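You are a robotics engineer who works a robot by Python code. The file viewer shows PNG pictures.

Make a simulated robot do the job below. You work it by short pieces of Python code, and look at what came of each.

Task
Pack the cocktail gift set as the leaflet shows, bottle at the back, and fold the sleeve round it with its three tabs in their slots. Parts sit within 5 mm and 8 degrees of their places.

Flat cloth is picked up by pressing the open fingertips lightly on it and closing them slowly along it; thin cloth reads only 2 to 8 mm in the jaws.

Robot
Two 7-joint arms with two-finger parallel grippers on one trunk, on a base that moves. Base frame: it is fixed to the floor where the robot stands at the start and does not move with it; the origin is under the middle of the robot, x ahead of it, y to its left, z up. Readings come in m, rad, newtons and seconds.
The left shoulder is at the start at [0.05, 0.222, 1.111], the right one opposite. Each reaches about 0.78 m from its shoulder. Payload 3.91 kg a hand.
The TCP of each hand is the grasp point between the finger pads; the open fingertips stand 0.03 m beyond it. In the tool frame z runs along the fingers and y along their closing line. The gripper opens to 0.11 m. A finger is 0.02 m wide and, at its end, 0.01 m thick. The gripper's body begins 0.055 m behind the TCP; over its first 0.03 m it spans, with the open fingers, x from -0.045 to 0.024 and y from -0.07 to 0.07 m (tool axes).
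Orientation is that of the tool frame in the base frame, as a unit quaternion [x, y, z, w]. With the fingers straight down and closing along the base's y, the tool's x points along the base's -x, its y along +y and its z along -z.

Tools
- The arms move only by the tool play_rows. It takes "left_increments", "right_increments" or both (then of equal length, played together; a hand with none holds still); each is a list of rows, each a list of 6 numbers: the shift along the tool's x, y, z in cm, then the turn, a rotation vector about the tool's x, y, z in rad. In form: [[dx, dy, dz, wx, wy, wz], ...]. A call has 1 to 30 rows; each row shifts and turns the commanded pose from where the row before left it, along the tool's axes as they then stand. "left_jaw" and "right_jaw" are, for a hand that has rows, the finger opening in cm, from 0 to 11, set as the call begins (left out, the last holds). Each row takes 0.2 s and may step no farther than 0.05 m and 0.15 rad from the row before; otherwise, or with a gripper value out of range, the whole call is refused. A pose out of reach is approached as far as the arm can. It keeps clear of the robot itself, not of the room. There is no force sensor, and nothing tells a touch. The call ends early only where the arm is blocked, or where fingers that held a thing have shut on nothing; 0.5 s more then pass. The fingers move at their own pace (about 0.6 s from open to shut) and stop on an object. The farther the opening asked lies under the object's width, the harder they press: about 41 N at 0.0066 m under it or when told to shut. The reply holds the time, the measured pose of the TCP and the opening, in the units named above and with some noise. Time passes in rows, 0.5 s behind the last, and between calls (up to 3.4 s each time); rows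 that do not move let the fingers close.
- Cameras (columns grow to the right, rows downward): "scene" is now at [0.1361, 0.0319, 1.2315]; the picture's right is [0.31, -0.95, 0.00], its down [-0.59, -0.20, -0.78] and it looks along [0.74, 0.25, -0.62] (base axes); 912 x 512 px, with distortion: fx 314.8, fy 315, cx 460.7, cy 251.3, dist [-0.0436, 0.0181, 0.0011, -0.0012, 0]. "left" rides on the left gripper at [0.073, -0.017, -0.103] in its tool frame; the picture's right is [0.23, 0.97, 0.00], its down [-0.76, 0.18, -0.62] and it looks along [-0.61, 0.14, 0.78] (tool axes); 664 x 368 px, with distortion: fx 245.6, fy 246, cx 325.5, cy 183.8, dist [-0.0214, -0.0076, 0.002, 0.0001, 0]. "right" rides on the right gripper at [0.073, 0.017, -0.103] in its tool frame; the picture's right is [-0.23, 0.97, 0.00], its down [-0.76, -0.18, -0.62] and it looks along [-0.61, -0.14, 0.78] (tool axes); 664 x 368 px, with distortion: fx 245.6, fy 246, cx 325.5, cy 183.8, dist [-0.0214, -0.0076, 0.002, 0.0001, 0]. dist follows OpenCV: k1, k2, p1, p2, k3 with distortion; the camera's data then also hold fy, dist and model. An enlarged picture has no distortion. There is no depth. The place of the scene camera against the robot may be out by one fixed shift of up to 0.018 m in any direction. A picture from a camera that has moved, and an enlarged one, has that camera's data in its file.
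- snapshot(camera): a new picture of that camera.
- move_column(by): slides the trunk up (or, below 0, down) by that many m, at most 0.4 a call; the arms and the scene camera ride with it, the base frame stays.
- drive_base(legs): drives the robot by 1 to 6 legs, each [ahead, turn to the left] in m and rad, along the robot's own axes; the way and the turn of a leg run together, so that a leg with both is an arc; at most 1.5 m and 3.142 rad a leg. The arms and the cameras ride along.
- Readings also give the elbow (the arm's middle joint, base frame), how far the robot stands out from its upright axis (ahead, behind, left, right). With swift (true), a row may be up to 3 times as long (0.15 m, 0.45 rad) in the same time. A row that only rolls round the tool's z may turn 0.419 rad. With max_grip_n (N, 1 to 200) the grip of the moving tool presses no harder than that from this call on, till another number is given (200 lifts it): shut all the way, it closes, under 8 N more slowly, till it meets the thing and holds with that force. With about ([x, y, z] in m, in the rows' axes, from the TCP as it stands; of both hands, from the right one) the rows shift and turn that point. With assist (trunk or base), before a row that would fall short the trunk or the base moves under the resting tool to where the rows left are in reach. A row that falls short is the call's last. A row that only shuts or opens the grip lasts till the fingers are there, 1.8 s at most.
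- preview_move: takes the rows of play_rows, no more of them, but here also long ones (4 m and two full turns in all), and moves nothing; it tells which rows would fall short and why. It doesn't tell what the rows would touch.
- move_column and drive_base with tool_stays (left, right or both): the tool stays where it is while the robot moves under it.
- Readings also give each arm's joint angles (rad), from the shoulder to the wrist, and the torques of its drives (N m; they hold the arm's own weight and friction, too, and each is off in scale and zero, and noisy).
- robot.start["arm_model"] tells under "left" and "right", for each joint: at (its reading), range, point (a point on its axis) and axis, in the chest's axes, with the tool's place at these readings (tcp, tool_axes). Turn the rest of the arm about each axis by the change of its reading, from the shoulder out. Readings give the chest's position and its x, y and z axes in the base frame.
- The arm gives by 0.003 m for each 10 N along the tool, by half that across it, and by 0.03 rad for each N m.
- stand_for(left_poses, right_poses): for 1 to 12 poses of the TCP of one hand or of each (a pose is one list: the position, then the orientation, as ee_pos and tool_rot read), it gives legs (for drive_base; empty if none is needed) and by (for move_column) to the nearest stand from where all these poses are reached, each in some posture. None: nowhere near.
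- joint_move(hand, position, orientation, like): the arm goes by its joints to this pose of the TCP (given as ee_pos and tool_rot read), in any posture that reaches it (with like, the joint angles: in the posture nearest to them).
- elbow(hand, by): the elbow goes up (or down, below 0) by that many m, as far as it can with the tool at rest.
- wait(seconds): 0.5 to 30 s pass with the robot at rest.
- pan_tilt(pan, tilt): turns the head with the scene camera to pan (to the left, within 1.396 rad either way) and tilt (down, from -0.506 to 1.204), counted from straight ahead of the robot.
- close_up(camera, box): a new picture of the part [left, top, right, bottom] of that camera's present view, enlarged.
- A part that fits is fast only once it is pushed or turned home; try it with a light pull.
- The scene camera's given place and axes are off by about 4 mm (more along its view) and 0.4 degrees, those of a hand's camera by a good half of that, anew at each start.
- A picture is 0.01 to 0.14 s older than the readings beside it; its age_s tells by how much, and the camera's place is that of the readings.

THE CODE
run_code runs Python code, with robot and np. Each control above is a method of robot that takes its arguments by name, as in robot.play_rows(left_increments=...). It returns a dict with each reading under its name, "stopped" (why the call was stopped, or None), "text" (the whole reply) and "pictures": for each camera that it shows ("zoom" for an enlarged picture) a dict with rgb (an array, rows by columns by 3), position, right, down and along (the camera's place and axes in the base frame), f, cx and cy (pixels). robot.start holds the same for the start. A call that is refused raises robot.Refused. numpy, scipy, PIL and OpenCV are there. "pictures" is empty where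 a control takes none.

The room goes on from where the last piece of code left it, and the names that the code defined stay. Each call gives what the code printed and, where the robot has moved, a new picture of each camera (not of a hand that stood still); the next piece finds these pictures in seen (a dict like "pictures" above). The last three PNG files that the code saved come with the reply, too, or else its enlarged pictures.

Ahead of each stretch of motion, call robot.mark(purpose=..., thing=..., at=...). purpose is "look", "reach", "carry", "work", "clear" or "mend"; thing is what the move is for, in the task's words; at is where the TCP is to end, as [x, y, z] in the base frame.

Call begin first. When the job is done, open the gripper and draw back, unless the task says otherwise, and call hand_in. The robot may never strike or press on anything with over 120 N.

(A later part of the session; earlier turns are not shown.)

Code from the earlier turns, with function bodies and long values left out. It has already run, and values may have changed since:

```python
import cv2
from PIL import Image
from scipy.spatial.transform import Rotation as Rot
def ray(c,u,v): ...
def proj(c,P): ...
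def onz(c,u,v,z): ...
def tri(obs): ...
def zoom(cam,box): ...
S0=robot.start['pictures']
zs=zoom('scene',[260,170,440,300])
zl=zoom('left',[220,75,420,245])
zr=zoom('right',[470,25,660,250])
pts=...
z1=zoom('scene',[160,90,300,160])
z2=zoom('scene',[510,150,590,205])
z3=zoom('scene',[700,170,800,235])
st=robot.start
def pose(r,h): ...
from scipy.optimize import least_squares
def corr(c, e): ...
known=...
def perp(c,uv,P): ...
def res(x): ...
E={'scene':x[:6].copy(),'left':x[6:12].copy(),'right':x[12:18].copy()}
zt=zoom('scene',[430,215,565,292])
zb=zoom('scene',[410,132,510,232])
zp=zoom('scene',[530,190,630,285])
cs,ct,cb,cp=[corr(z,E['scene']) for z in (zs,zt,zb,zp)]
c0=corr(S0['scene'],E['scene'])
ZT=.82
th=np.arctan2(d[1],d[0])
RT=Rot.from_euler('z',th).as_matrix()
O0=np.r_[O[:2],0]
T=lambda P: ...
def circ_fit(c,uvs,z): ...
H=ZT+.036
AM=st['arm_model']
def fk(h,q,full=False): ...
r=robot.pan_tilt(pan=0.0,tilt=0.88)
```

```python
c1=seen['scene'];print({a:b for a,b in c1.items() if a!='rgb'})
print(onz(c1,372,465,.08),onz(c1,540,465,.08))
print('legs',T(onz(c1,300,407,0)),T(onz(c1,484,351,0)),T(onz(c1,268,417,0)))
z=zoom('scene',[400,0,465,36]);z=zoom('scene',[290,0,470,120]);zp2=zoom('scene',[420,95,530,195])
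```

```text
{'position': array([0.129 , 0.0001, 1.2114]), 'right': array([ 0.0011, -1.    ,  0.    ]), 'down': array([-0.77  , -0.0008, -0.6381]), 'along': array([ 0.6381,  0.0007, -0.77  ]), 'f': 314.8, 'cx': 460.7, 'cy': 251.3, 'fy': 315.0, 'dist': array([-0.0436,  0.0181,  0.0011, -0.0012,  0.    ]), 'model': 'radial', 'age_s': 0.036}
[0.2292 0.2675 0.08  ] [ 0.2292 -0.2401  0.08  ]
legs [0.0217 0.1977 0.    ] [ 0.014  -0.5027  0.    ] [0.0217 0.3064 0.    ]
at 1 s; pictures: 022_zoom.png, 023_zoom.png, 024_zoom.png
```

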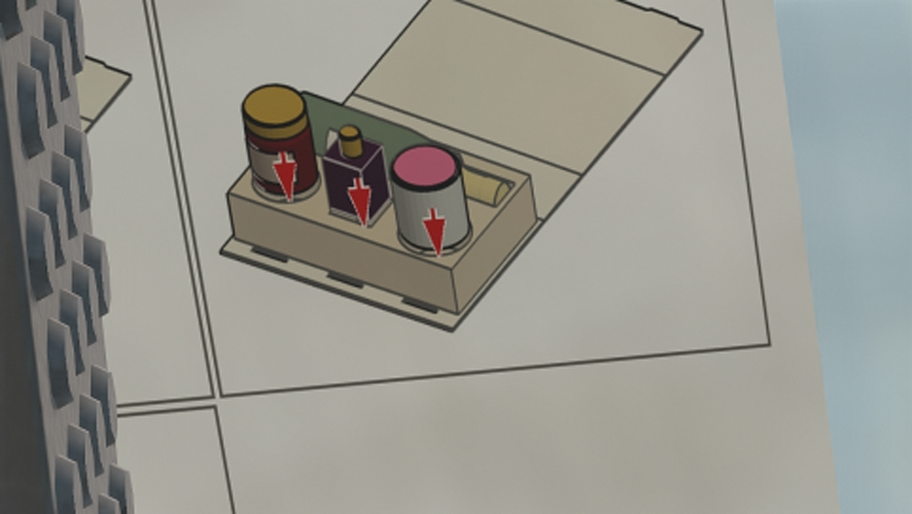

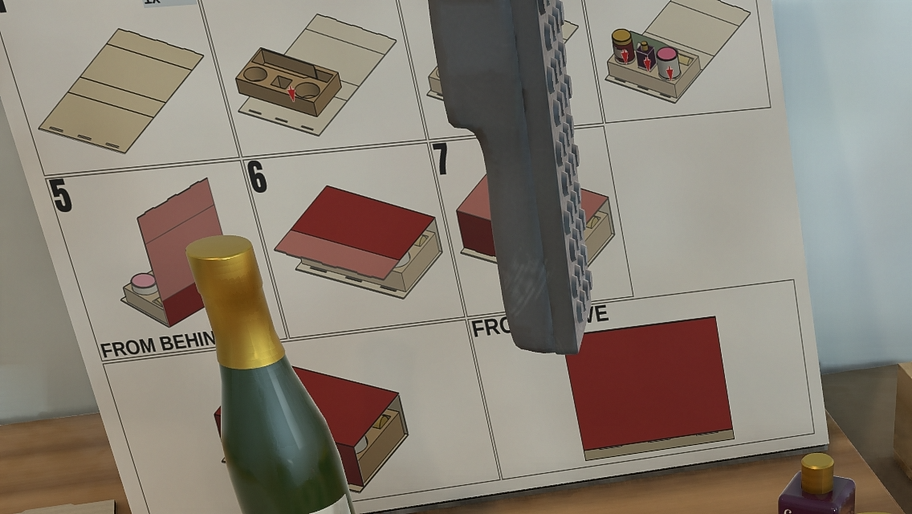

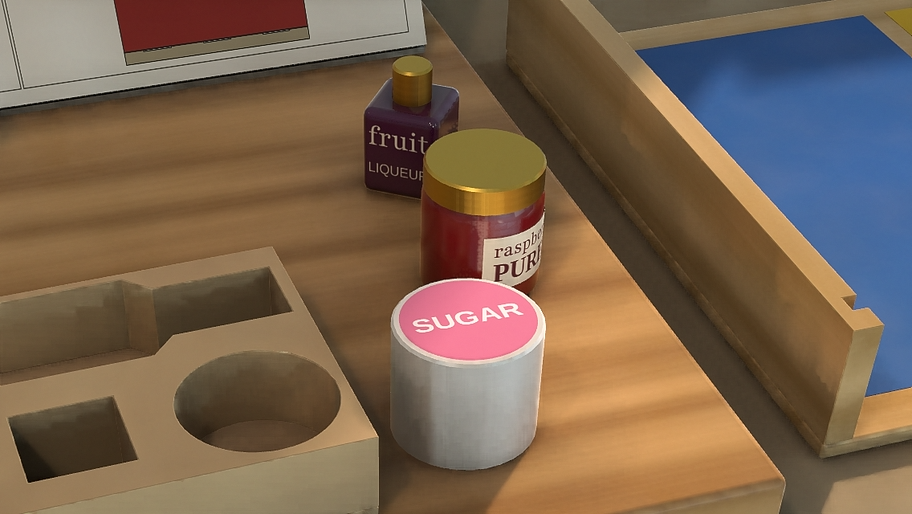

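```python
def nrm(v): v=np.array(v,float);return v/np.linalg.norm(v)
def ori(z,x):
    z=nrm(z);x=np.array(x,float);x=nrm(x-z*(x@z));return np.array([x,np.cross(z,x),z]).T
def rz(a): return Rot.from_euler('z',a,degrees=True).as_matrix()
def rx(a): return Rot.from_euler('x',a,degrees=True).as_matrix()
def ry(a): return Rot.from_euler('y',a,degrees=True).as_matrix()
DOWN=ori([0,0,-1],[-1,0,0])
RNG={h:np.array(AM[h]['range']) for h in AM}
def ik(h,P,R,q0,wm=0.02,wq=0.01):
    lo,hi=RNG[h].T;mid=(lo+hi)/2;half=(hi-lo)/2
    def f(q):
        p,r=fk(h,q);return np.r_[(p-P)*10,Rot.from_matrix(r@R.T).as_rotvec()*2,wm*((q-mid)/half)**3,wq*(q-q0)]
    s=least_squares(f,np.clip(q0,lo+1e-3,hi-1e-3),bounds=(lo,hi),max_nfev=60)
    return s.x,np.linalg.norm(s.fun[:3])/10,np.linalg.norm(s.fun[3:6])/2,np.min(np.minimum(s.x-lo,hi-s.x))
sl=np.radians(25)
keysL=[('bpick',[.22,-.224,.895],rz(15)@ori([0,-np.cos(sl),-np.sin(sl)],[0,0,1])),('bplace',[.12,.02,.885],rx(90)@ori([0,-np.cos(sl),-np.sin(sl)],[0,0,1])),
('mid',[.2,.15,.95],DOWN),('sq',[.275,.118,.85],ori([0,0,-1],[0,1,0])),('sq2',[.154,.135,.97],rx(-40)@ori([0,0,-1],[0,1,0])),('sq3',[.1,.135,.91],rx(-40)@ori([0,0,-1],[0,1,0])),('top',[.04,.02,.92],DOWN)]
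keysR=[('tpick',[.07,-.302,.86],rz(90)@DOWN),('tplace',[.084,0,.86],rz(90)@DOWN),('sugar',[.047,-.455,.885],DOWN),('sp',[.055,-.068,.89],DOWN),('jar',[.145,-.497,.89],DOWN),('jp',[.055,.068,.89],DOWN),('liq',[.23,-.494,.88],rz(-38)@DOWN),('lp',[.055,0,.89],DOWN),
('sq',[.275,-.118,.85],ori([0,0,-1],[0,-1,0])),('sq2',[.154,-.135,.97],rx(40)@ori([0,0,-1],[0,-1,0])),('sq3',[.1,-.135,.91],rx(40)@ori([0,0,-1],[0,-1,0])),('flap',[-.01,-.05,.87],rx(40)@ori([0,0,-1],[0,-1,0]))]
for base in ([-.29,-.06,1.111],[-.29,-.06,1.2]):
    print(base)
    for h,ks in (('left',keysL),('right',keysR)):
        q=np.array(st[h+'_joint angles'])
        for n,P,R in ks:
            q,e1,e2,m=ik(h,np.array(P)-base,R,q);print(h,n,q.round(2),round(e1,4),round(e2,3),round(m,2),(fk(h,q,True)[2][3]+base).round(2))
# leaflet top
o,d=ray(c0,418,77);o=T(o);d=d@RT;print(o+d*(-.1225-o[1])/d[1])
o,d=ray(c0,579,77);o=T(o);d=d@RT;print(o+d*(-.552-o[1])/d[1])
```

```text
[-0.29, -0.06, 1.111]
left bpick [-1.15  2.57  0.91  1.98  1.86  0.05  3.  ] 0.1776 0.073 0.0 [0.   0.31 1.2 ]
left bplace [-1.15  2.57  1.05  2.04  1.65 -1.28  2.92] 0.069 0.315 0.0 [0.   0.31 1.21]
left mid [-1.09  2.5   0.96  1.58  1.96 -1.28  0.76] 0.0 0.0 0.06 [-0.01  0.33  1.22]
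left sq [-1.15  2.57  0.74  1.53  1.98 -0.84 -0.87] 0.0537 0.195 0.0 [0.   0.31 1.2 ]
left sq2 [-1.    2.16  0.82  1.75  2.54 -0.95 -1.28] 0.0 0.0 0.15 [-0.08  0.4   1.2 ]
left sq3 [-0.97  2.08  0.62  1.97  2.47 -0.74 -1.32] 0.0 0.0 0.18 [-0.1   0.42  1.19]
left top [-1.15  2.57  1.14  2.19  1.75 -1.17  1.51] 0.0108 0.048 0.0 [0.   0.31 1.21]
right tpick [ 2.14  0.72 -2.57  2.32 -1.89  0.95 -3.  ] 0.0317 0.259 0.0 [-0.04 -0.47  1.22]
right tplace [ 1.67  0.04 -1.88  1.7  -1.57  1.26 -3.  ] 0.0094 0.092 0.0 [ 0.06 -0.28  1.14]
right sugar [ 1.5   1.54 -1.62  2.06 -1.63  1.46 -2.62] 0.0 0.0 0.38 [-0.21 -0.58  1.11]
right sp [ 1.62  0.31 -1.72  1.93 -1.58  1.42 -1.52] 0.0 0.0 0.58 [ 0.05 -0.35  1.12]
right jar [ 1.55  1.28 -1.65  1.57 -1.58  1.48 -2.85] 0.0 0.0 0.16 [-0.14 -0.56  1.11]
right jp [ 1.6  -0.15 -1.7   1.48 -1.53  1.44 -1.51] 0.0 0.0 0.25 [ 0.05 -0.22  1.12]
right liq [ 1.54  0.97 -1.68  1.12 -1.53  1.45 -2.33] 0.0 0.0 0.56 [-0.06 -0.52  1.1 ]
right lp [ 1.64  0.07 -1.74  1.73 -1.53  1.4  -1.49] 0.0 0.0 0.48 [ 0.06 -0.28  1.13]
right sq [ 2.    0.03 -2.57  1.58 -1.58  0.55 -3.  ] 0.0396 0.455 0.0 [ 0.04 -0.28  1.22]
right sq2 [ 2.32  0.54 -2.57  2.14 -1.67  0.06 -3.  ] 0.0316 0.33 0.0 [-0.04 -0.43  1.28]
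right sq3 [ 2.18  0.59 -2.57  2.2  -1.79  0.09 -3.  ] 0.0203 0.196 0.0 [-0.02 -0.44  1.24]
right flap [ 1.82  0.53 -2.22  2.31 -2.13  0.38 -2.65] 0.0 0.0 0.2 [ 0.02 -0.42  1.16]
[-0.29, -0.06, 1.2]
left bpick [-1.15  2.57  0.78  2.02  2.02  0.1   2.79] 0.2242 0.128 0.0 [0.   0.31 1.29]
left bplace [-1.15  2.57  0.82  2.07  1.53 -1.    2.96] 0.098 0.391 0.0 [0.   0.31 1.29]
left mid [-1.15  2.57  0.74  1.6   1.96 -0.98  0.76] 0.0059 0.024 0.0 [0.   0.31 1.29]
left sq [-1.15  2.57  0.55  1.64  1.95 -0.56 -0.83] 0.0972 0.258 0.0 [0.   0.32 1.29]
left sq2 [-1.15  2.24  0.69  1.71  2.64 -0.75 -1.51] 0.0 0.0 0.0 [-0.06  0.39  1.27]
left sq3 [-1.15  2.26  0.46  1.86  2.81 -0.51 -1.75] 0.0001 0.0 0.0 [-0.05  0.39  1.26]
left top [-1.15  2.57  0.83  2.23  1.55 -0.84  1.53] 0.0376 0.133 0.0 [0.   0.31 1.29]
right tpick [ 1.85  0.71 -2.57  2.15 -2.09  0.85 -3.  ] 0.0219 0.197 0.0 [-0.01 -0.47  1.25]
right tplace [ 1.65 -0.08 -2.17  1.59 -1.57  0.96 -3.  ] 0.0076 0.081 0.0 [ 0.06 -0.24  1.21]
right sugar [ 1.37  1.46 -1.8   1.97 -1.76  1.19 -2.6 ] 0.0 0.0 0.41 [-0.19 -0.58  1.19]
right sp [ 1.39  0.29 -1.79  1.85 -1.82  1.37 -1.54] 0.0 0.0 0.64 [ 0.04 -0.35  1.14]
right jar [ 1.31  1.22 -1.62  1.49 -1.64  1.27 -2.86] 0.0 0.0 0.15 [-0.12 -0.55  1.17]
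right jp [ 1.33 -0.16 -1.73  1.4  -1.78  1.42 -1.55] 0.0 0.0 0.24 [ 0.04 -0.22  1.13]
right liq [ 1.3   0.91 -1.57  1.01 -1.6   1.3  -2.37] 0.0 0.0 0.63 [-0.05 -0.5   1.15]
right lp [ 1.37  0.07 -1.76  1.66 -1.79  1.39 -1.51] 0.0 0.0 0.47 [ 0.05 -0.28  1.14]
right sq [ 1.76  0.02 -2.57  1.41 -1.7   0.53 -3.  ] 0.0368 0.411 0.0 [ 0.06 -0.28  1.24]
right sq2 [ 2.06  0.52 -2.57  2.01 -1.83  0.02 -3.  ] 0.0229 0.249 0.0 [ 0.   -0.42  1.31]
right sq3 [ 1.9   0.55 -2.57  2.03 -1.96  0.02 -3.  ] 0.0124 0.131 0.0 [ 0.01 -0.43  1.27]
right flap [ 1.46  0.53 -2.19  2.15 -2.39  0.41 -2.69] 0.0 0.0 0.31 [ 0.02 -0.42  1.16]
[ 0.5168 -0.1225  1.0819]
[ 0.5237 -0.552   1.0829]
at 1 s; pictures: none, as the robot has not moved
```

```python
W=lambda P:RT@np.array(P,float)+O0
tgt=W([-.30,-.06,0]);a=np.arctan2(tgt[1],tgt[0]);L=np.hypot(*tgt[:2]);print(tgt,a,L)
robot.mark(purpose='reach',thing='tray',at=list(W([.07,-.302,.86])))
r=robot.drive_base(legs=[[0,float(a)],[float(L),0],[0,float(th-a)]])
print(r['text']);last=r
```

```text
[0.1829 0.2309 0.    ] 0.9008153422805314 0.2946101920869738
t: 7.3
left_ee_pos: [0.412, 0.7177, 1.1459]
left_tool_rot: [-0.168, 0.986, 0.0, 0.0]
left_opening: 0.1099
left_joint angles: [-0.213, 2.203, 0.464, 1.634, 2.203, -1.698, 0.323]
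left_joint torques: [5.8, 5.56, 4.2, -2.97, 0.0, 0.0, 0.02]
left_elbow: [0.1293, 0.6971, 1.2859]
right_ee_pos: [0.5099, 0.3166, 1.1559]
right_tool_rot: [-0.168, 0.986, 0.0, -0.001]
right_opening: 0.1098
right_joint angles: [1.948, 0.291, -1.203, 1.682, -1.122, 1.972, -1.588]
right_joint torques: [10.88, -0.3, 4.2, -1.92, -0.07, -0.06, -0.09]
right_elbow: [0.5738, 0.0606, 1.2239]
trunk travel left (down, up): [-0.353, 0.129]
robot x, y, heading: [0.1789, 0.2299, 0.339]
stands out: [0.426, 0.293, 0.528, 0.353]
chest position: [0.1798, 0.2307, 1.1112]
chest axes: [[0.944, 0.33, 0.0], [-0.33, 0.944, 0.0], [0.0, 0.0, 1.0]]
head pan, tilt: [0.002, 0.88]
at 7 s; pictures: scene, right, left
```

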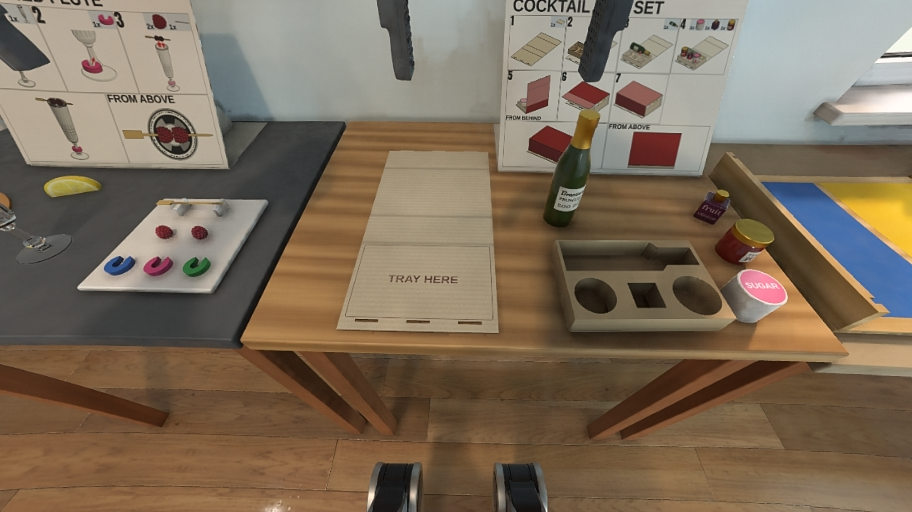

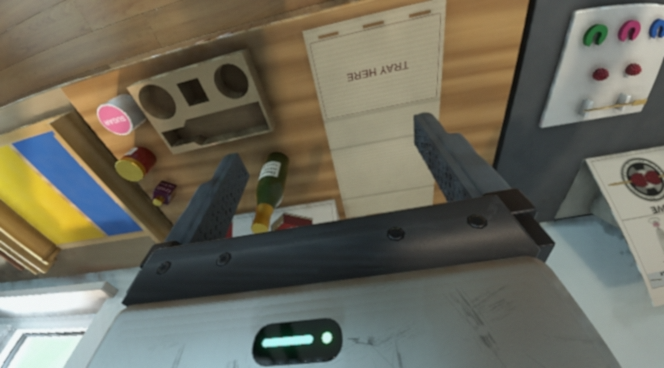

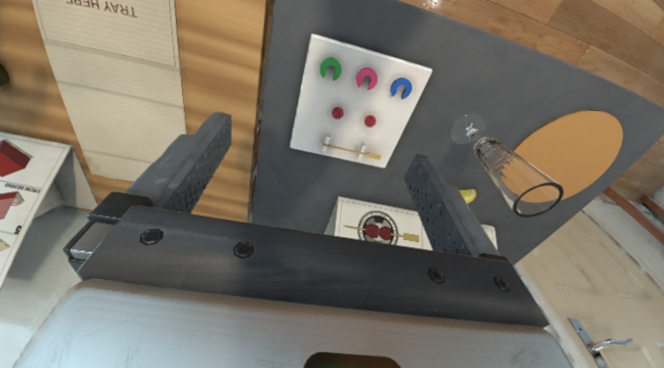

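```python
S1=dict(seen)
print({a:b for a,b in S1['scene'].items() if a!='rgb'})
zs1=zoom('scene',[320,205,520,340]);zt1=zoom('scene',[545,230,745,340]);zp1=zoom('scene',[660,180,820,330])
```

```text
{'position': array([0.3013, 0.2734, 1.2114]), 'right': array([ 0.3309, -0.9437,  0.    ]), 'down': array([-0.7266, -0.2548, -0.638 ]), 'along': array([ 0.6021,  0.2111, -0.77  ]), 'f': 314.8, 'cx': 460.7, 'cy': 251.3, 'fy': 315.0, 'dist': array([-0.0436,  0.0181,  0.0011, -0.0012,  0.    ]), 'model': 'radial', 'age_s': 0.039}
at 7 s; pictures: 027_zoom.png, 028_zoom.png, 029_zoom.png
```

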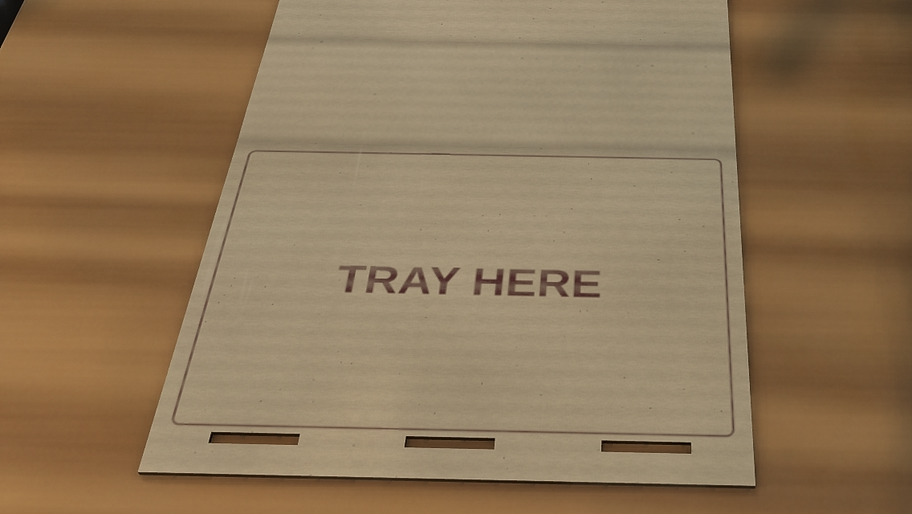

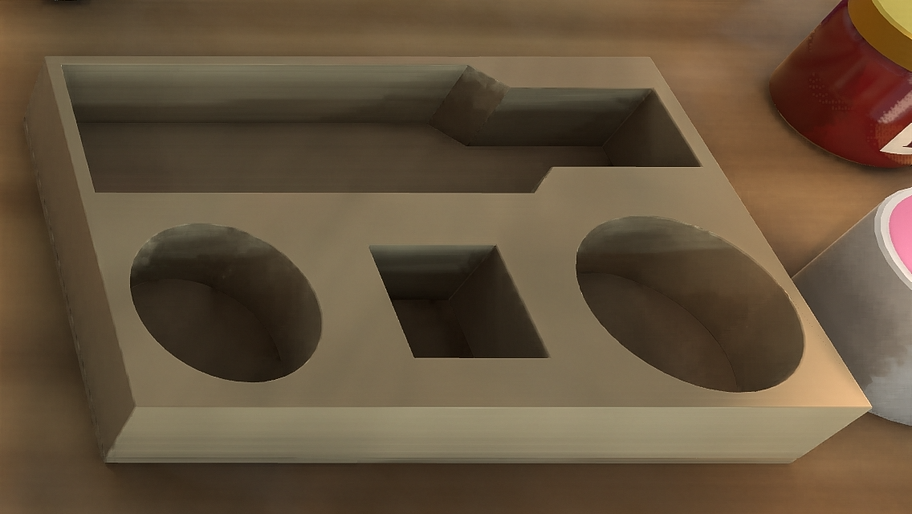

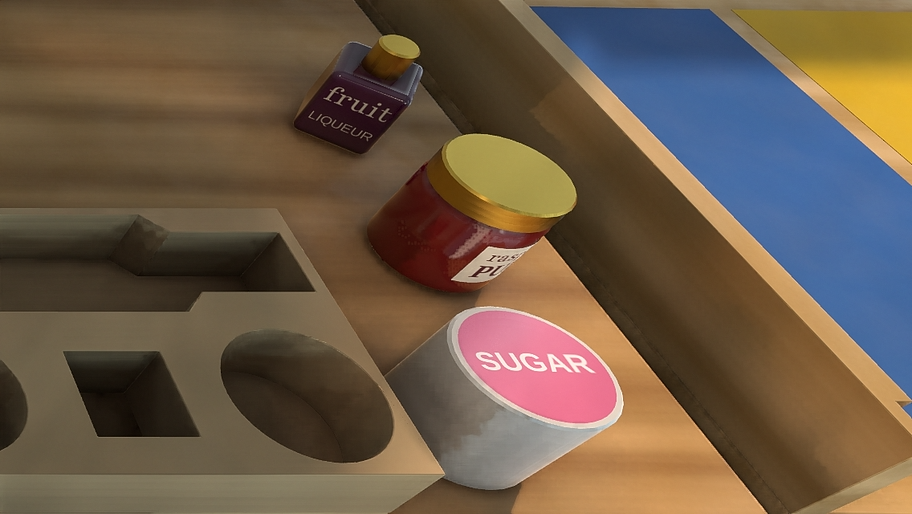

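```python
rs1=zoom('right',[290,0,460,170]);rt1=zoom('right',[115,42,285,160]);rp1=zoom('right',[80,85,200,215])
```

```text
at 7 s; pictures: 030_zoom.png, 031_zoom.png, 032_zoom.png
```

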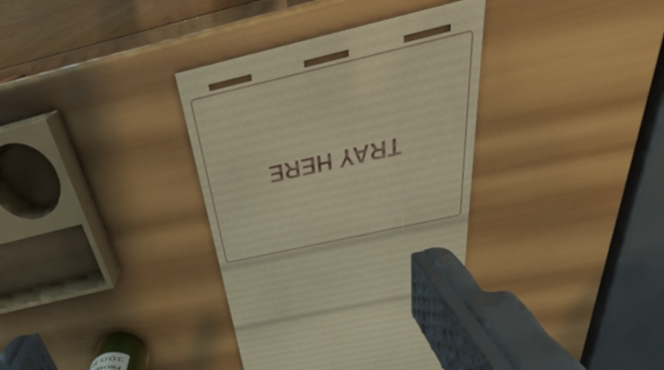

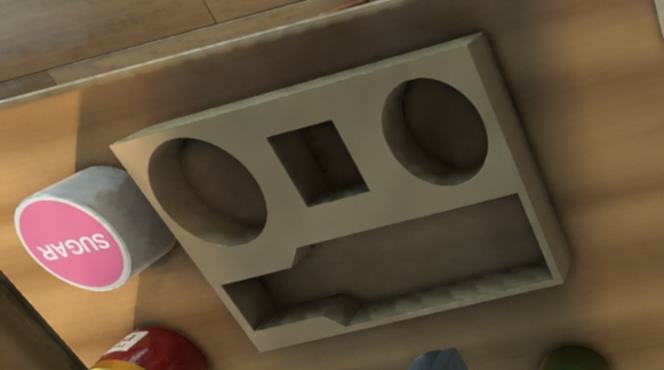

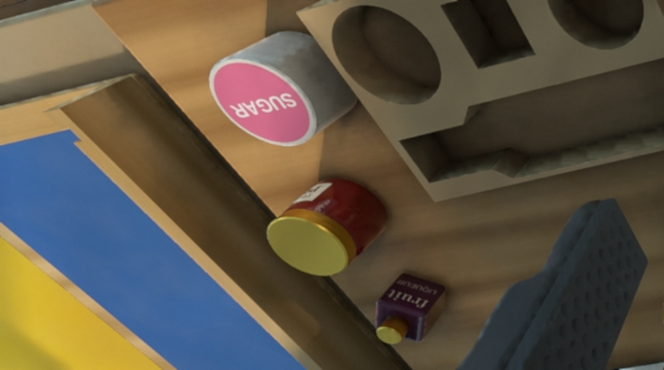

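```python
def tag(c,name,stand): c['name']=name;c['stand']=stand;return c
for c in (zs,zt,zb,zp,z1,z2,z3,zp2,c1,S0['scene']): tag(c,'scene',0)
tag(zl,'left',0);tag(zr,'right',0)
for c in (zs1,zt1,zp1,S1['scene']): tag(c,'scene',1)
for c in (rs1,rt1,rp1,S1['right']): tag(c,'right',1)
tag(S1['left'],'left',1)
HEAD={0:0.,1:0.3368}
OBS={}
def add(n,*o): OBS.setdefault(n,[]).extend(o)
for k,(a,b,c) in pts.items(): add('S_'+k,(zs,*a),(zl,*b),(zr,*c))
add('S_FL',(zs1,138.5,472));add('S_FR',(zs1,755.5,485.5),(rs1,175,73.5))
add('S_s1',(zs1,254,438.5),(rs1,427.5,33.5));add('S_s2',(zs1,449.5,442.7),(rs1,326.5,58.7));add('S_s3',(zs1,646.5,447),(rs1,230.5,82.5))
add('S_BL',(zs,430,53),(S1['scene'],389,151));add('S_BR',(zs,720.5,54.5),(S1['scene'],488.7,153))
add('T_FL',(zt,70,366),(zt1,134,406),(rt1,468,45));add('T_FR',(zt,840,358),(zt1,871.5,407),(rt1,109,145.5));add('T_BR',(zt,737,84.5),(zt1,650,56.5),(rt1,260,352));add('T_BL',(zt,84.5,90),(zt1,46,56.5),(rt1,562,283))
add('T_q1',(zt,369,238),(zt1,369,246),(rt1,370,191));add('T_q2',(zt,504,236),(zt1,497,246),(rt1,307,207));add('T_q3',(zt,521,323),(zt1,550,357.5),(rt1,266,137.5));add('T_q4',(zt,378,325),(zt1,414,357),(rt1,332,119.5))
add('T_r1',(zt,95,199),(zt1,95,192.5),(rt1,518,193));add('T_r2',(zt,749,172),(zt1,702,166.5),(rt1,221,285));add('T_r3',(zt,563,194),(zt1,534.5,192.5),(rt1,291.5,267))
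add('tbFL',(zt,75,462),(zt1,105,463));add('tbFR',(zt,818,453),(zt1,791,463.5))
add('liqcap',(zp,410.5,50),(zp2,412,65.5),(zp1,400,47),(rp1,388,334))
def cal(c,x=None):
    x=XC if x is None else x
    e={'scene':x[3:9],'left':x[9:15],'right':x[15:21]}[c['name']]
    d=corr(c,e)
    if c['name']=='scene': d['position']=d['position']+rz(np.degrees(HEAD[c['stand']]))@x[:3]
    if c['stand']==0:
        Q=rz(np.degrees(x[23]));d['position']=Q@d['position']+np.r_[x[21:23],0]
        for k in('right','down','along'): d[k]=Q@d[k]
    return d
KN=list(known)
def bundle():
    global XC,PT
    names=list(OBS)
    cams={id(o[0]):o[0] for n in names for o in OBS[n]};cams.update({id(k[0]):k[0] for k in KN})
    def nd(c,u,v):
        _,d=ray(c,u,v);B=np.array([c['right'],c['down'],c['along']]).T;return nrm(np.linalg.solve(B,d))
    ob=[(i,id(c),nd(c,u,v)) for i,n in enumerate(names) for c,u,v in OBS[n]]
    def f(x):
        C={k:cal(c,x) for k,c in cams.items()};B={k:np.array([c['right'],c['down'],c['along']]).T for k,c in C.items()}
        P=x[26:].reshape(-1,3)
        o=np.array([C[k]['position'] for i,k,d in ob]);D=np.array([B[k]@d for i,k,d in ob]);Q=P[[i for i,k,d in ob]]
        out=list((np.cross(Q-o,D)/.0005).ravel())
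        x2=x.copy();x2[21:24]=0
        for c,uv,Q in KN: out+=list(perp(cal(c,x2),uv,Q)/.0008)
        for n,p in zip(names,P):
            if n[:2]=='S_': out.append((p[2]-x[24])/.0002)
            if n[:2]=='T_': out.append((p[2]-x[25])/.0002)
        out+=list(x[:24]/np.r_[[.01]*3,.003,.003,.005,[.005]*3,.0017,.0017,.0025,[.003]*3,.0017,.0017,.0025,[.003]*3,.005,.005,.01])
        return np.array(out)
    x0=np.r_[np.zeros(24),.82,.856,np.array([tri(OBS[n])[0] for n in names]).ravel()]
    s=least_squares(f,x0);XC=s.x[:26];PT=dict(zip(names,s.x[26:].reshape(-1,3)))
    sd=np.sqrt(np.diag(np.linalg.inv(s.jac.T@s.jac)))
    print('cost',s.cost,len(ob));print('shift',XC[:3],'scene',XC[3:9],'\nleft',XC[9:15],'\nright',XC[15:21],'\nstand0',XC[21:24],'z',XC[24:],sd[24:29])
bundle()
for n,p in PT.items(): print(n,T(p))
fl=tag(zoom('left',[170,95,470,245]),'left',1);fr=tag(zoom('right',[190,95,490,245]),'right',1)
for c,h in((fl,'left'),(fr,'right')):
    p,R=pose(last,h);print(h,[(sx,sy,proj(cal(c),p+R@np.array([sx*.01,sy*.055,.03])).round(1)) for sx in(1,-1) for sy in (1,-1)])
```

```text
cost 156.38072274742316 69
shift [ 0.0001 -0.0034 -0.0044] scene [ 0.0024  0.0044 -0.0056  0.0022 -0.0024 -0.0015] 
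left [-0.0007 -0.0017  0.0012  0.002  -0.0012  0.0005] 
right [-0.0015 -0.0007 -0.0043  0.0004  0.0013  0.0034] 
stand0 [0.0022 0.0012 0.0002] z [0.8245 0.8571] [0.0022 0.002  0.001  0.0012 0.0022]
S_FL [0.0008 0.1068 0.8245]
S_FR [ 0.0002 -0.1076  0.8245]
S_s1 [0.014  0.0693 0.8245]
S_s2 [ 0.014  -0.0003  0.8245]
S_s3 [ 0.014  -0.07    0.8245]
S_BL [0.4194 0.1078 0.8245]
S_BR [ 0.4164 -0.1081  0.8246]
T_FL [ 0.005  -0.1994  0.8571]
T_FR [ 0.0094 -0.4054  0.8571]
T_BR [ 0.1408 -0.4027  0.8571]
T_BL [ 0.1359 -0.1969  0.8572]
T_q1 [ 0.0608 -0.2822  0.8571]
T_q2 [ 0.0617 -0.3211  0.8571]
T_q3 [ 0.0233 -0.3217  0.8571]
T_q4 [ 0.0224 -0.2828  0.8571]
T_r1 [ 0.0791 -0.2026  0.8571]
T_r2 [ 0.0938 -0.3978  0.8571]
T_r3 [ 0.0872 -0.3439  0.8569]
tbFL [ 0.0041 -0.2     0.823 ]
tbFR [ 0.0095 -0.406   0.822 ]
liqcap [ 0.2317 -0.4923  0.8761]
left [(1, 1, array([547.4, 144.1])), (1, -1, array([145.7,  58.8])), (-1, 1, array([517.4, 199.7])), (-1, -1, array([145.6, 127.3]))]
right [(1, 1, array([494.5,  65.1])), (1, -1, array([108.5, 148.7])), (-1, 1, array([495.1, 130.3])), (-1, -1, array([136.9, 201.9]))]
at 7 s; pictures: 033_zoom.png, 034_zoom.png
```

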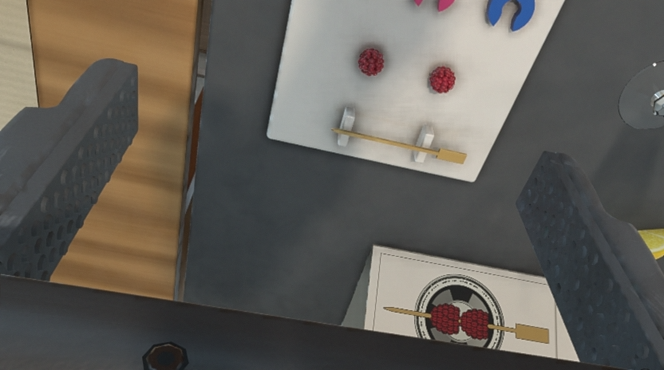

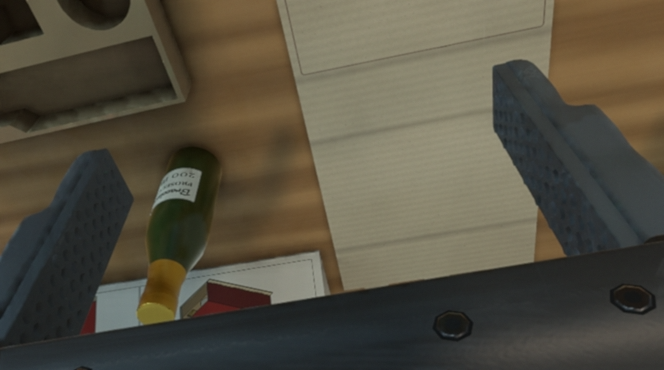

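```python
del OBS['T_r3']
for c,h,uvs in((fl,'left',[(544,151),(138,66),(515,206),(138,133)]),(fr,'right',[(493,66.5),(107,149),(493.5,129),(134,199.5)])):
    p,R=pose(last,h)
    for (sx,sy),uv in zip([(1,1),(1,-1),(-1,1),(-1,-1)],uvs): KN.append((c,uv,p+R@np.array([sx*.0097,sy*.055,.0298])))
bundle()
for n,p in PT.items(): print(n,T(p))
from scipy.spatial.transform import Slerp
def tp(h,r=None):
    p,R=pose(last if r is None else r,h);return T(p),RT.T@R
CMD={h:tp(h) for h in('left','right')}
def interp(P0,R0,P1,R1,n):
    w=Rot.from_matrix(R1@R0.T).as_rotvec()
    return [(P0+(P1-P0)*k/n,Rot.from_rotvec(w*k/n).as_matrix()@R0) for k in range(1,n+1)]
def path(h,wps,start=None):
    # wps: (P,R,step[,angstep])
    P0,R0=CMD[h] if start is None else start;out=[]
    for w in wps:
        P1=np.array(w[0],float);R1=R0 if w[1] is None else w[1];s=w[2] if len(w)>2 else .04;a=w[3] if len(w)>3 else .14
        n=max(1,int(np.ceil(max(np.linalg.norm(P1-P0)/s,Rot.from_matrix(R1@R0.T).magnitude()/a)-1e-6)))
        out+=interp(P0,R0,P1,R1,n);P0,R0=P1,R1
    return out
def rows(h,ps):
    P0,R0=CMD[h];o=[]
    for P,R in ps:
        o.append([float(v) for v in np.r_[R0.T@(P-P0)*100,Rot.from_matrix(R0.T@R).as_rotvec()]]);P0,R0=P,R
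    return o
def show(hs=('left','right')):
    for h in hs:
        P,R=tp(h);print(h,'T',P,'err mm',((P-CMD[h][0])*1000).round(1),'rot deg',np.degrees(Rot.from_matrix(R@CMD[h][1].T).as_rotvec()).round(2),'open',last[h+'_opening'],'\n   q',last[h+'_joint angles'],'tau',last[h+'_joint torques'])
def play(left=None,right=None,lj=None,rj=None,preview=False,**kw):
    global last
    ps={h:list(p) for h,p in(('left',left),('right',right)) if p is not None}
    n=max(len(p) for p in ps.values())
    for h in ps: ps[h]+= [ps[h][-1]]*(n-len(ps[h]))
    if preview:
        print(robot.preview_move(**{h+'_increments':rows(h,p[:30]) for h,p in ps.items()})['text']);return
    for i in range(0,n,30):
        a={h+'_increments':rows(h,p[i:i+30]) for h,p in ps.items()}
        if i==0:
            if lj is not None:a['left_jaw']=lj
            if rj is not None:a['right_jaw']=rj
        last=robot.play_rows(**a,**kw)
        for h,p in ps.items(): CMD[h]=p[i:i+30][-1]
        extra=[l for l in last['text'].split('\n') if l.split(':')[0] not in last]
        if last['stopped'] or extra: print('!!',last['stopped'],extra)
        if last['stopped']: break
    show(list(ps));return last['stopped']
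def hold(h,n=1): return [CMD[h]]*n
show()
ct1=cal(zt1)
o,d=ray(ct1,250,123);o=T(o);d=d@RT
ub=T(onz(ct1,250,65.5,XC[25]))[0];print('trough floor',o+d*(ub-o[0])/d[0])
o,d=ray(ct1,420,299);o=T(o);d=d@RT;print('sq floor',o+d*(T(PT['T_q2'])[0]-o[0])/d[0])
```

```text
cost 20.691325900877672 66
shift [-0.0008 -0.0039 -0.0039] scene [ 0.0023  0.0039 -0.0046  0.0003 -0.0035 -0.0006] 
left [ 0.0007 -0.0036  0.002  -0.0006 -0.0015 -0.0001] 
right [-0.001  -0.0002 -0.0044  0.0014  0.001   0.0017] 
stand0 [ 0.0021  0.0004 -0.0001] z [0.8233 0.8556] [0.0012 0.0012 0.0007 0.0007 0.0012]
S_FL [0.0007 0.1072 0.8233]
S_FR [ 0.0001 -0.1075  0.8233]
S_s1 [0.0139 0.0697 0.8233]
S_s2 [ 0.014  -0.      0.8233]
S_s3 [ 0.014  -0.0699  0.8233]
S_BL [0.4193 0.108  0.8233]
S_BR [ 0.4158 -0.1082  0.8233]
T_FL [ 0.0052 -0.1998  0.8556]
T_FR [ 0.0096 -0.4064  0.8556]
T_BR [ 0.1413 -0.4036  0.8556]
T_BL [ 0.1364 -0.1972  0.8557]
T_q1 [ 0.0611 -0.2828  0.8556]
T_q2 [ 0.062  -0.3218  0.8557]
T_q3 [ 0.0235 -0.3225  0.8557]
T_q4 [ 0.0226 -0.2834  0.8557]
T_r1 [ 0.0794 -0.203   0.8556]
T_r2 [ 0.0942 -0.3986  0.8556]
tbFL [ 0.0039 -0.2002  0.8217]
tbFR [ 0.0093 -0.4066  0.8204]
liqcap [ 0.2333 -0.494   0.8736]
left T [0.0692 0.3313 1.1459] err mm [0. 0. 0.] rot deg [0. 0. 0.] open 0.1099 
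   q [-0.213, 2.203, 0.464, 1.634, 2.203, -1.698, 0.323] tau [5.8, 5.56, 4.2, -2.97, 0.0, 0.0, 0.02]
right T [ 0.0374 -0.0804  1.1559] err mm [0. 0. 0.] rot deg [0. 0. 0.] open 0.1098 
   q [1.948, 0.291, -1.203, 1.682, -1.122, 1.972, -1.588] tau [10.88, -0.3, 4.2, -1.92, -0.07, -0.06, -0.09]
trough floor [ 0.1341 -0.2764  0.8249]
sq floor [ 0.062  -0.3122  0.8246]
at 7 s; pictures: none, as the robot has not moved
```

```python
ZS=XC[24];ZT=.8205;cs1=cal(zs1)
print([T(onz(cs1,*uv,ZS))[:2] for uv in [(172,423),(734,436),(721,159),(249,150),(238,143),(735,153),(266,41),(731,48),(405,447),(405,436)]])
def smooth(h,P1,R1,n,via=None,start=None):
    P0,R0=CMD[h] if start is None else start;P1=np.array(P1,float);R1=R0 if R1 is None else R1
    C=[P0]+[np.array(v,float) for v in (via or [])]+[P1];w=Rot.from_matrix(R1@R0.T).as_rotvec();o=[]
    for k in range(1,n+1):
        t=k/n;s=.5*t+.5*(3*t*t-2*t**3);c=list(C)
        while len(c)>1:c=[a+(b-a)*s for a,b in zip(c,c[1:])]
        o.append((c[0],Rot.from_rotvec(w*s).as_matrix()@R0))
    return o
Rtray=rz(1.29)@ori([0,0,-1],[0,1,0])
p=smooth('right',[.0716,-.302,.91],Rtray,16,via=[[.06,-.302,1.06]])
play(right=p,preview=True)
robot.mark(purpose='reach',thing='tray',at=list(W([.0716,-.302,.864])))
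play(right=p,rj=3.8)
```

```text
[array([0.0198, 0.1007]), array([ 0.0191, -0.101 ]), array([ 0.1489, -0.101 ]), array([0.1496, 0.1013]), array([0.1535, 0.107 ]), array([ 0.1524, -0.1071]), array([0.2166, 0.1081]), array([ 0.2165, -0.108 ]), array([0.0122, 0.0157]), array([0.0165, 0.0163])]
every row is in reach
right T [ 0.0712 -0.3035  0.9094] err mm [-0.4 -1.5 -0.6] rot deg [ 0.16 -0.02 -0.05] open 0.0375 
   q [1.691, 1.119, -1.759, 2.121, -1.566, 1.473, -0.574] tau [8.5, -1.11, 4.76, 0.5, -0.03, -0.05, -0.13]
at 11 s; pictures: scene, right
```

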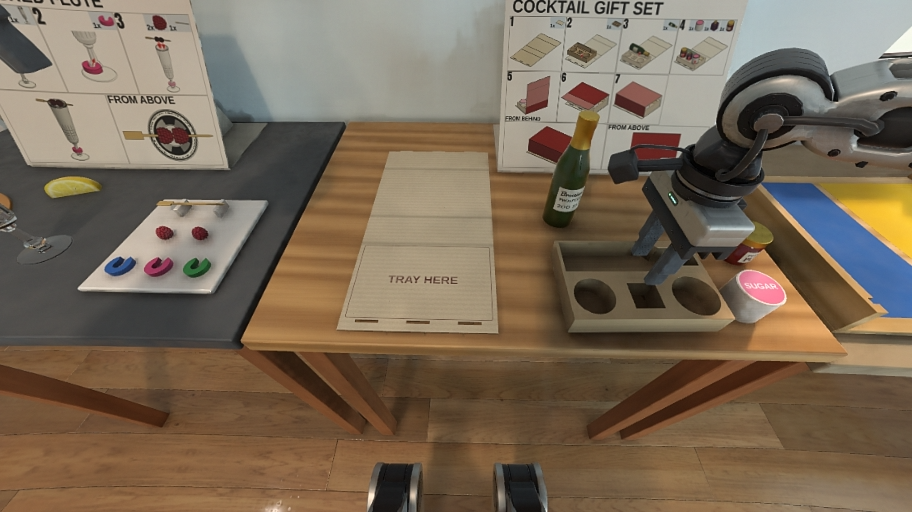

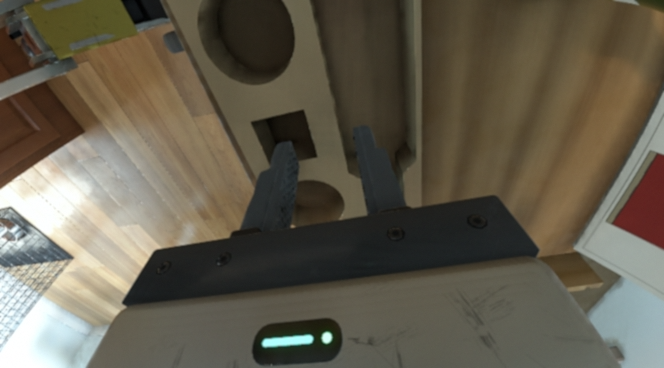

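```python
STAND=1
def Z(cam,box): return tag(zoom(cam,box),cam,STAND)
def overlay(c,Ps,fn,lines=()):
    im=np.ascontiguousarray(c['rgb']).copy();cc=cal(c)
    for P in Ps:
        u,v=proj(cc,W(P));cv2.circle(im,(int(round(u*16)),int(round(v*16))),40,(255,0,0),1,cv2.LINE_AA,4)
    for L in lines:
        q=np.array([proj(cc,W(P)) for P in L]);cv2.polylines(im,[(q*16).round().astype(np.int32)],False,(0,255,255),1,cv2.LINE_AA,4)
    Image.fromarray(im).save(fn)
ra=Z('right',[200,70,440,200])
overlay(ra,[T(p) for n,p in PT.items() if n[:2]=='T_'],'a.png')
print([(n,proj(cal(ra),p).round(1)) for n,p in PT.items() if n[:3]=='T_q'])
print(last['chest position'],last['robot x, y, heading'])
```

```text
[('T_q1', array([299. , 116.1])), ('T_q2', array([337.1, 248.5])), ('T_q3', array([206.6, 274.1])), ('T_q4', array([151.6, 149.2]))]
[0.1809, 0.2307, 1.1117] [0.1789, 0.2299, 0.338]
at 11 s; pictures: a.png
```

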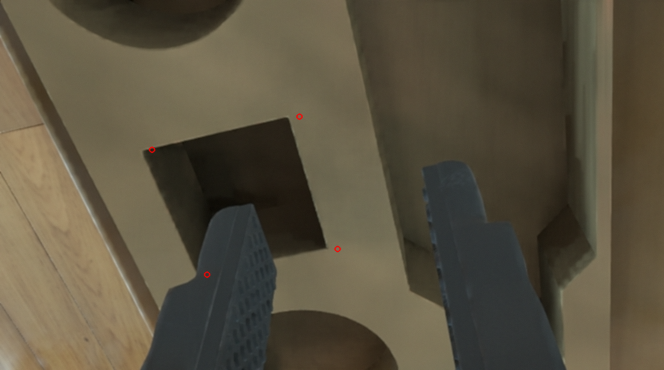

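```python
add('T_q1',(ra,289,117));add('T_q2',(ra,327,248));add('T_q4',(ra,143,150.5))
bundle()
ca=cal(ra);zt_=XC[25]
q=[T(onz(ca,*uv,zt_)) for uv in [(289,117),(327,248),(143,150.5),(409,289),(347,0)]];print(q)
for n in('T_q1','T_q2','T_q4','S_s2'):print(n,T(PT[n]))
```

```text
cost 23.479054462180855 69
shift [-0.0005 -0.0025 -0.0032] scene [ 0.0032  0.0048 -0.0048 -0.0002 -0.0032  0.0004] 
left [ 0.0008 -0.0034  0.0018  0.0009 -0.003   0.0002] 
right [-0.0005 -0.     -0.0047  0.004  -0.      0.0028] 
stand0 [0.0021 0.001  0.0003] z [0.8244 0.8568] [0.001  0.0009 0.0006 0.0007 0.001 ]
[array([ 0.0592, -0.2818,  0.8568]), array([ 0.0598, -0.32  ,  0.8568]), array([ 0.0212, -0.2825,  0.8568]), array([ 0.0799, -0.3386,  0.8568]), array([ 0.0785, -0.259 ,  0.8568])]
T_q1 [ 0.0594 -0.2817  0.8569]
T_q2 [ 0.0601 -0.3204  0.8569]
T_q4 [ 0.0212 -0.2823  0.8569]
S_s2 [0.0129 0.0004 0.8244]
at 11 s; pictures: none, as the robot has not moved
```

```python
play(right=path('right',[([.0697,-.3005,.885],None,.015),([.0697,-.3005,.865],None,.01)]))
play(right=hold('right'),rj=0,max_grip_n=30)
rb=Z('right',[130,0,530,220]);sb=Z('scene',[545,230,745,340]);Rgrip=last
```

```text
right T [ 0.0697 -0.3012  0.8633] err mm [ 0.  -0.7 -1.7] rot deg [ 0.16 -0.02 -0.05] open 0.0375 
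   q [1.588, 1.101, -1.805, 2.107, -1.676, 1.377, -0.559] tau [8.43, -0.93, 5.08, 0.99, -0.1, -0.12, -0.06]
right T [ 0.0691 -0.3022  0.864 ] err mm [-0.6 -1.7 -1. ] rot deg [ 0.16 -0.02 -0.05] open 0.0193 
   q [1.588, 1.103, -1.803, 2.107, -1.674, 1.379, -0.562] tau [8.44, -0.18, 4.97, 0.81, -0.08, -0.1, -0.08]
at 13 s; pictures: scene, right, 041_zoom.png, 042_zoom.png
```

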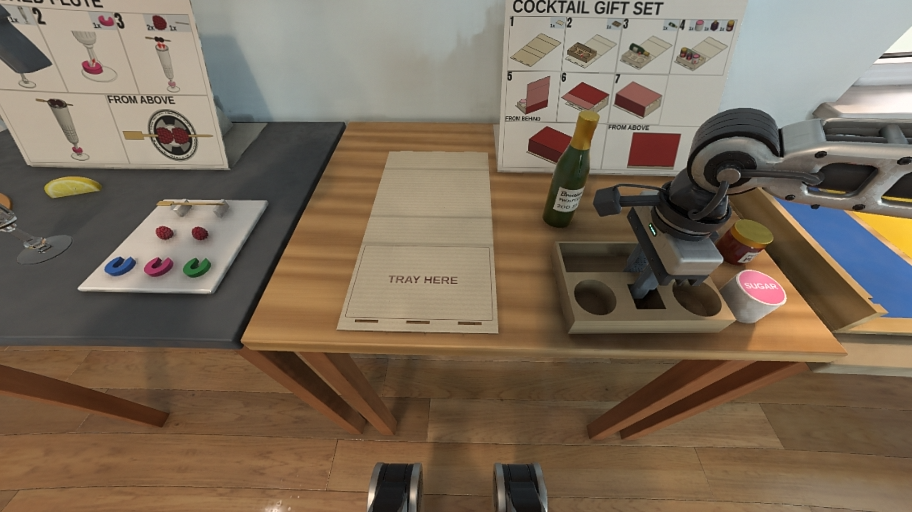

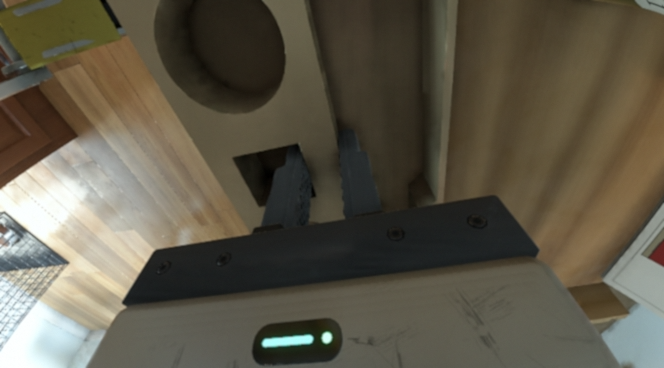

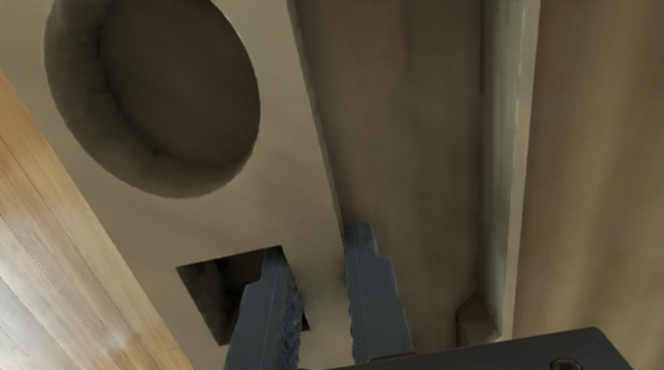

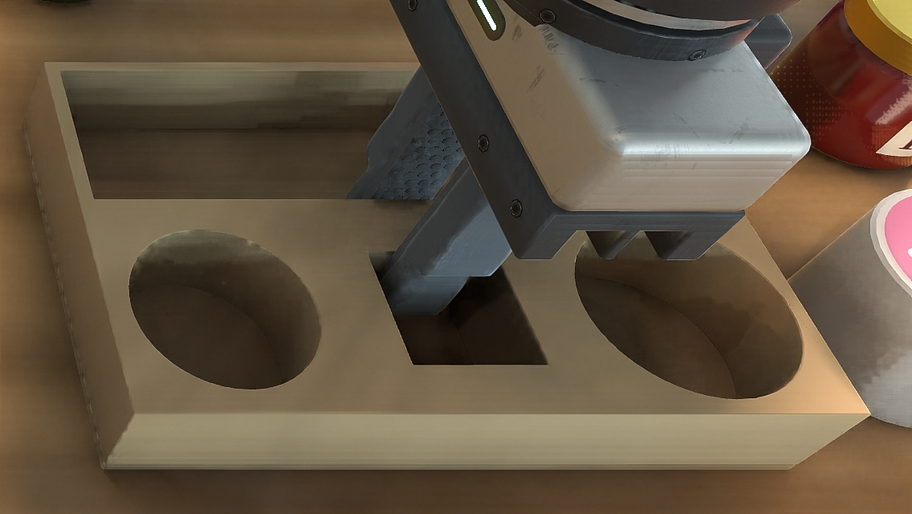

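```python
robot.mark(purpose='carry',thing='tray',at=list(W([.082,-.001,.867])))
R0t=ori([0,0,-1],[0,1,0])
p=path('right',[([.0697,-.3005,.885],None,.01)])
p+=smooth('right',[.082,-.001,.876],R0t,13,via=[[.07,-.28,.905],[.082,-.001,.91]],start=p[-1])
play(right=p)
sc=Z('scene',[320,205,520,340])
```

```text
right T [ 0.082  -0.001   0.8756] err mm [ 0.  -0.  -0.4] rot deg [ 0.09  0.07 -0.32] open 0.0193 
   q [1.587, 0.099, -1.726, 1.609, -1.564, 1.414, -0.038] tau [12.2, -0.32, 5.64, 0.55, -0.05, -0.06, -0.09]
at 17 s; pictures: scene, right, 045_zoom.png
```

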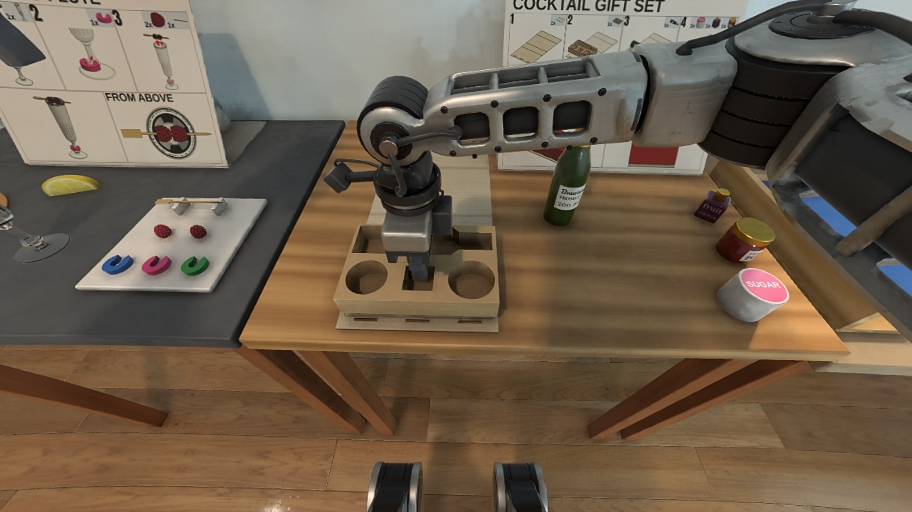

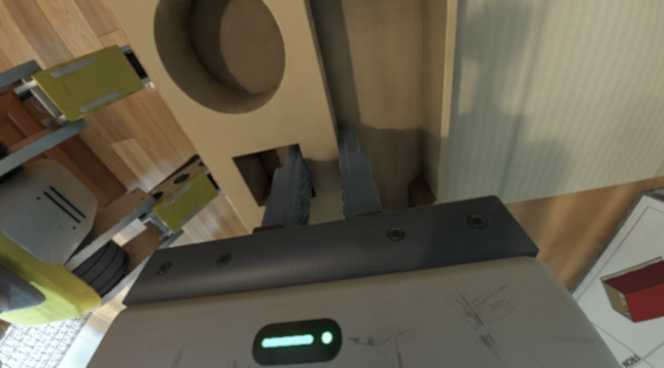

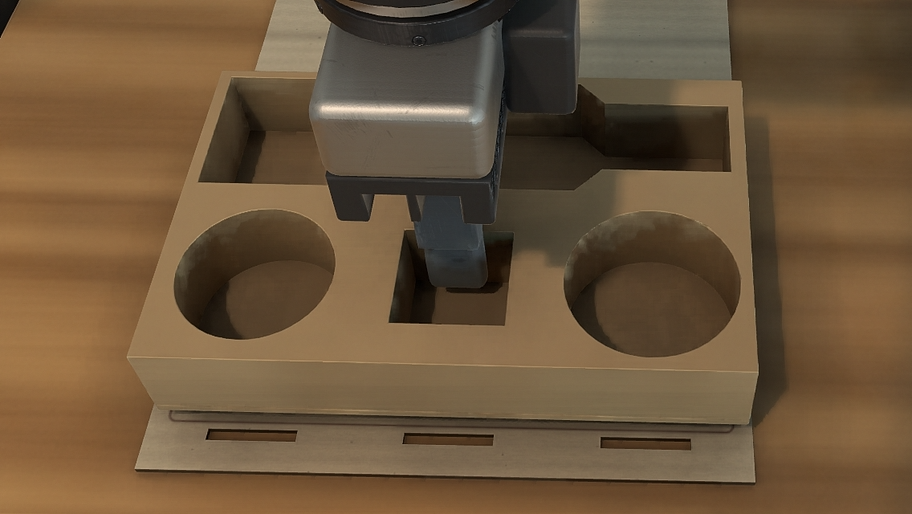

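```python
ZS=XC[24];c=cal(sc)
print('sleeve',[T(onz(c,*uv,ZS))[:2] for uv in [(135,469),(755,482.5),(448,439.5),(169,420),(733,432.5)]])
q=np.array([T(onz(c,*uv,XC[25]+.0116))[:2] for uv in [(127,357),(758,373),(742,81),(223,71)]]);print(q,q.mean(0))
print([T(onz(c,*uv,XC[25]+.0116-.035))[:2] for uv in [(155,408),(752,424)]])
print(sc['position'],sc['along'],zs1['position'],zs1['along'])
```

```text
sleeve [array([-0.0003,  0.1078]), array([-0.0009, -0.1068]), array([0.0131, 0.0005]), array([0.0187, 0.1009]), array([ 0.0179, -0.1001])]
[[ 0.0181  0.1018]
 [ 0.0163 -0.1047]
 [ 0.1481 -0.1059]
 [ 0.1496  0.1006]] [ 0.083  -0.0021]
[array([0.0185, 0.1031]), array([ 0.0166, -0.1059])]
[0.3014 0.2733 1.2087] [ 0.6022  0.2108 -0.77  ] [0.3013 0.2734 1.2114] [ 0.6021  0.2111 -0.77  ]
at 17 s; pictures: none, as the robot has not moved
```

```python
R1t=rz(.35)@R0t
play(right=path('right',[([.0823,.0016,.872],R1t,.003),([.0823,.0016,.8662],None,.002)]))
sc=Z('scene',[320,205,520,340])
```

```text
right T [0.0834 0.0002 0.8667] err mm [ 1.1 -1.4  0.5] rot deg [ 0.16 -0.03 -0.19] open 0.0193 
   q [1.569, 0.093, -1.738, 1.595, -1.576, 1.4, -0.052] tau [11.64, -0.17, 5.52, 0.76, -0.18, -0.14, -0.03]
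at 18 s; pictures: scene, right, 048_zoom.png
```

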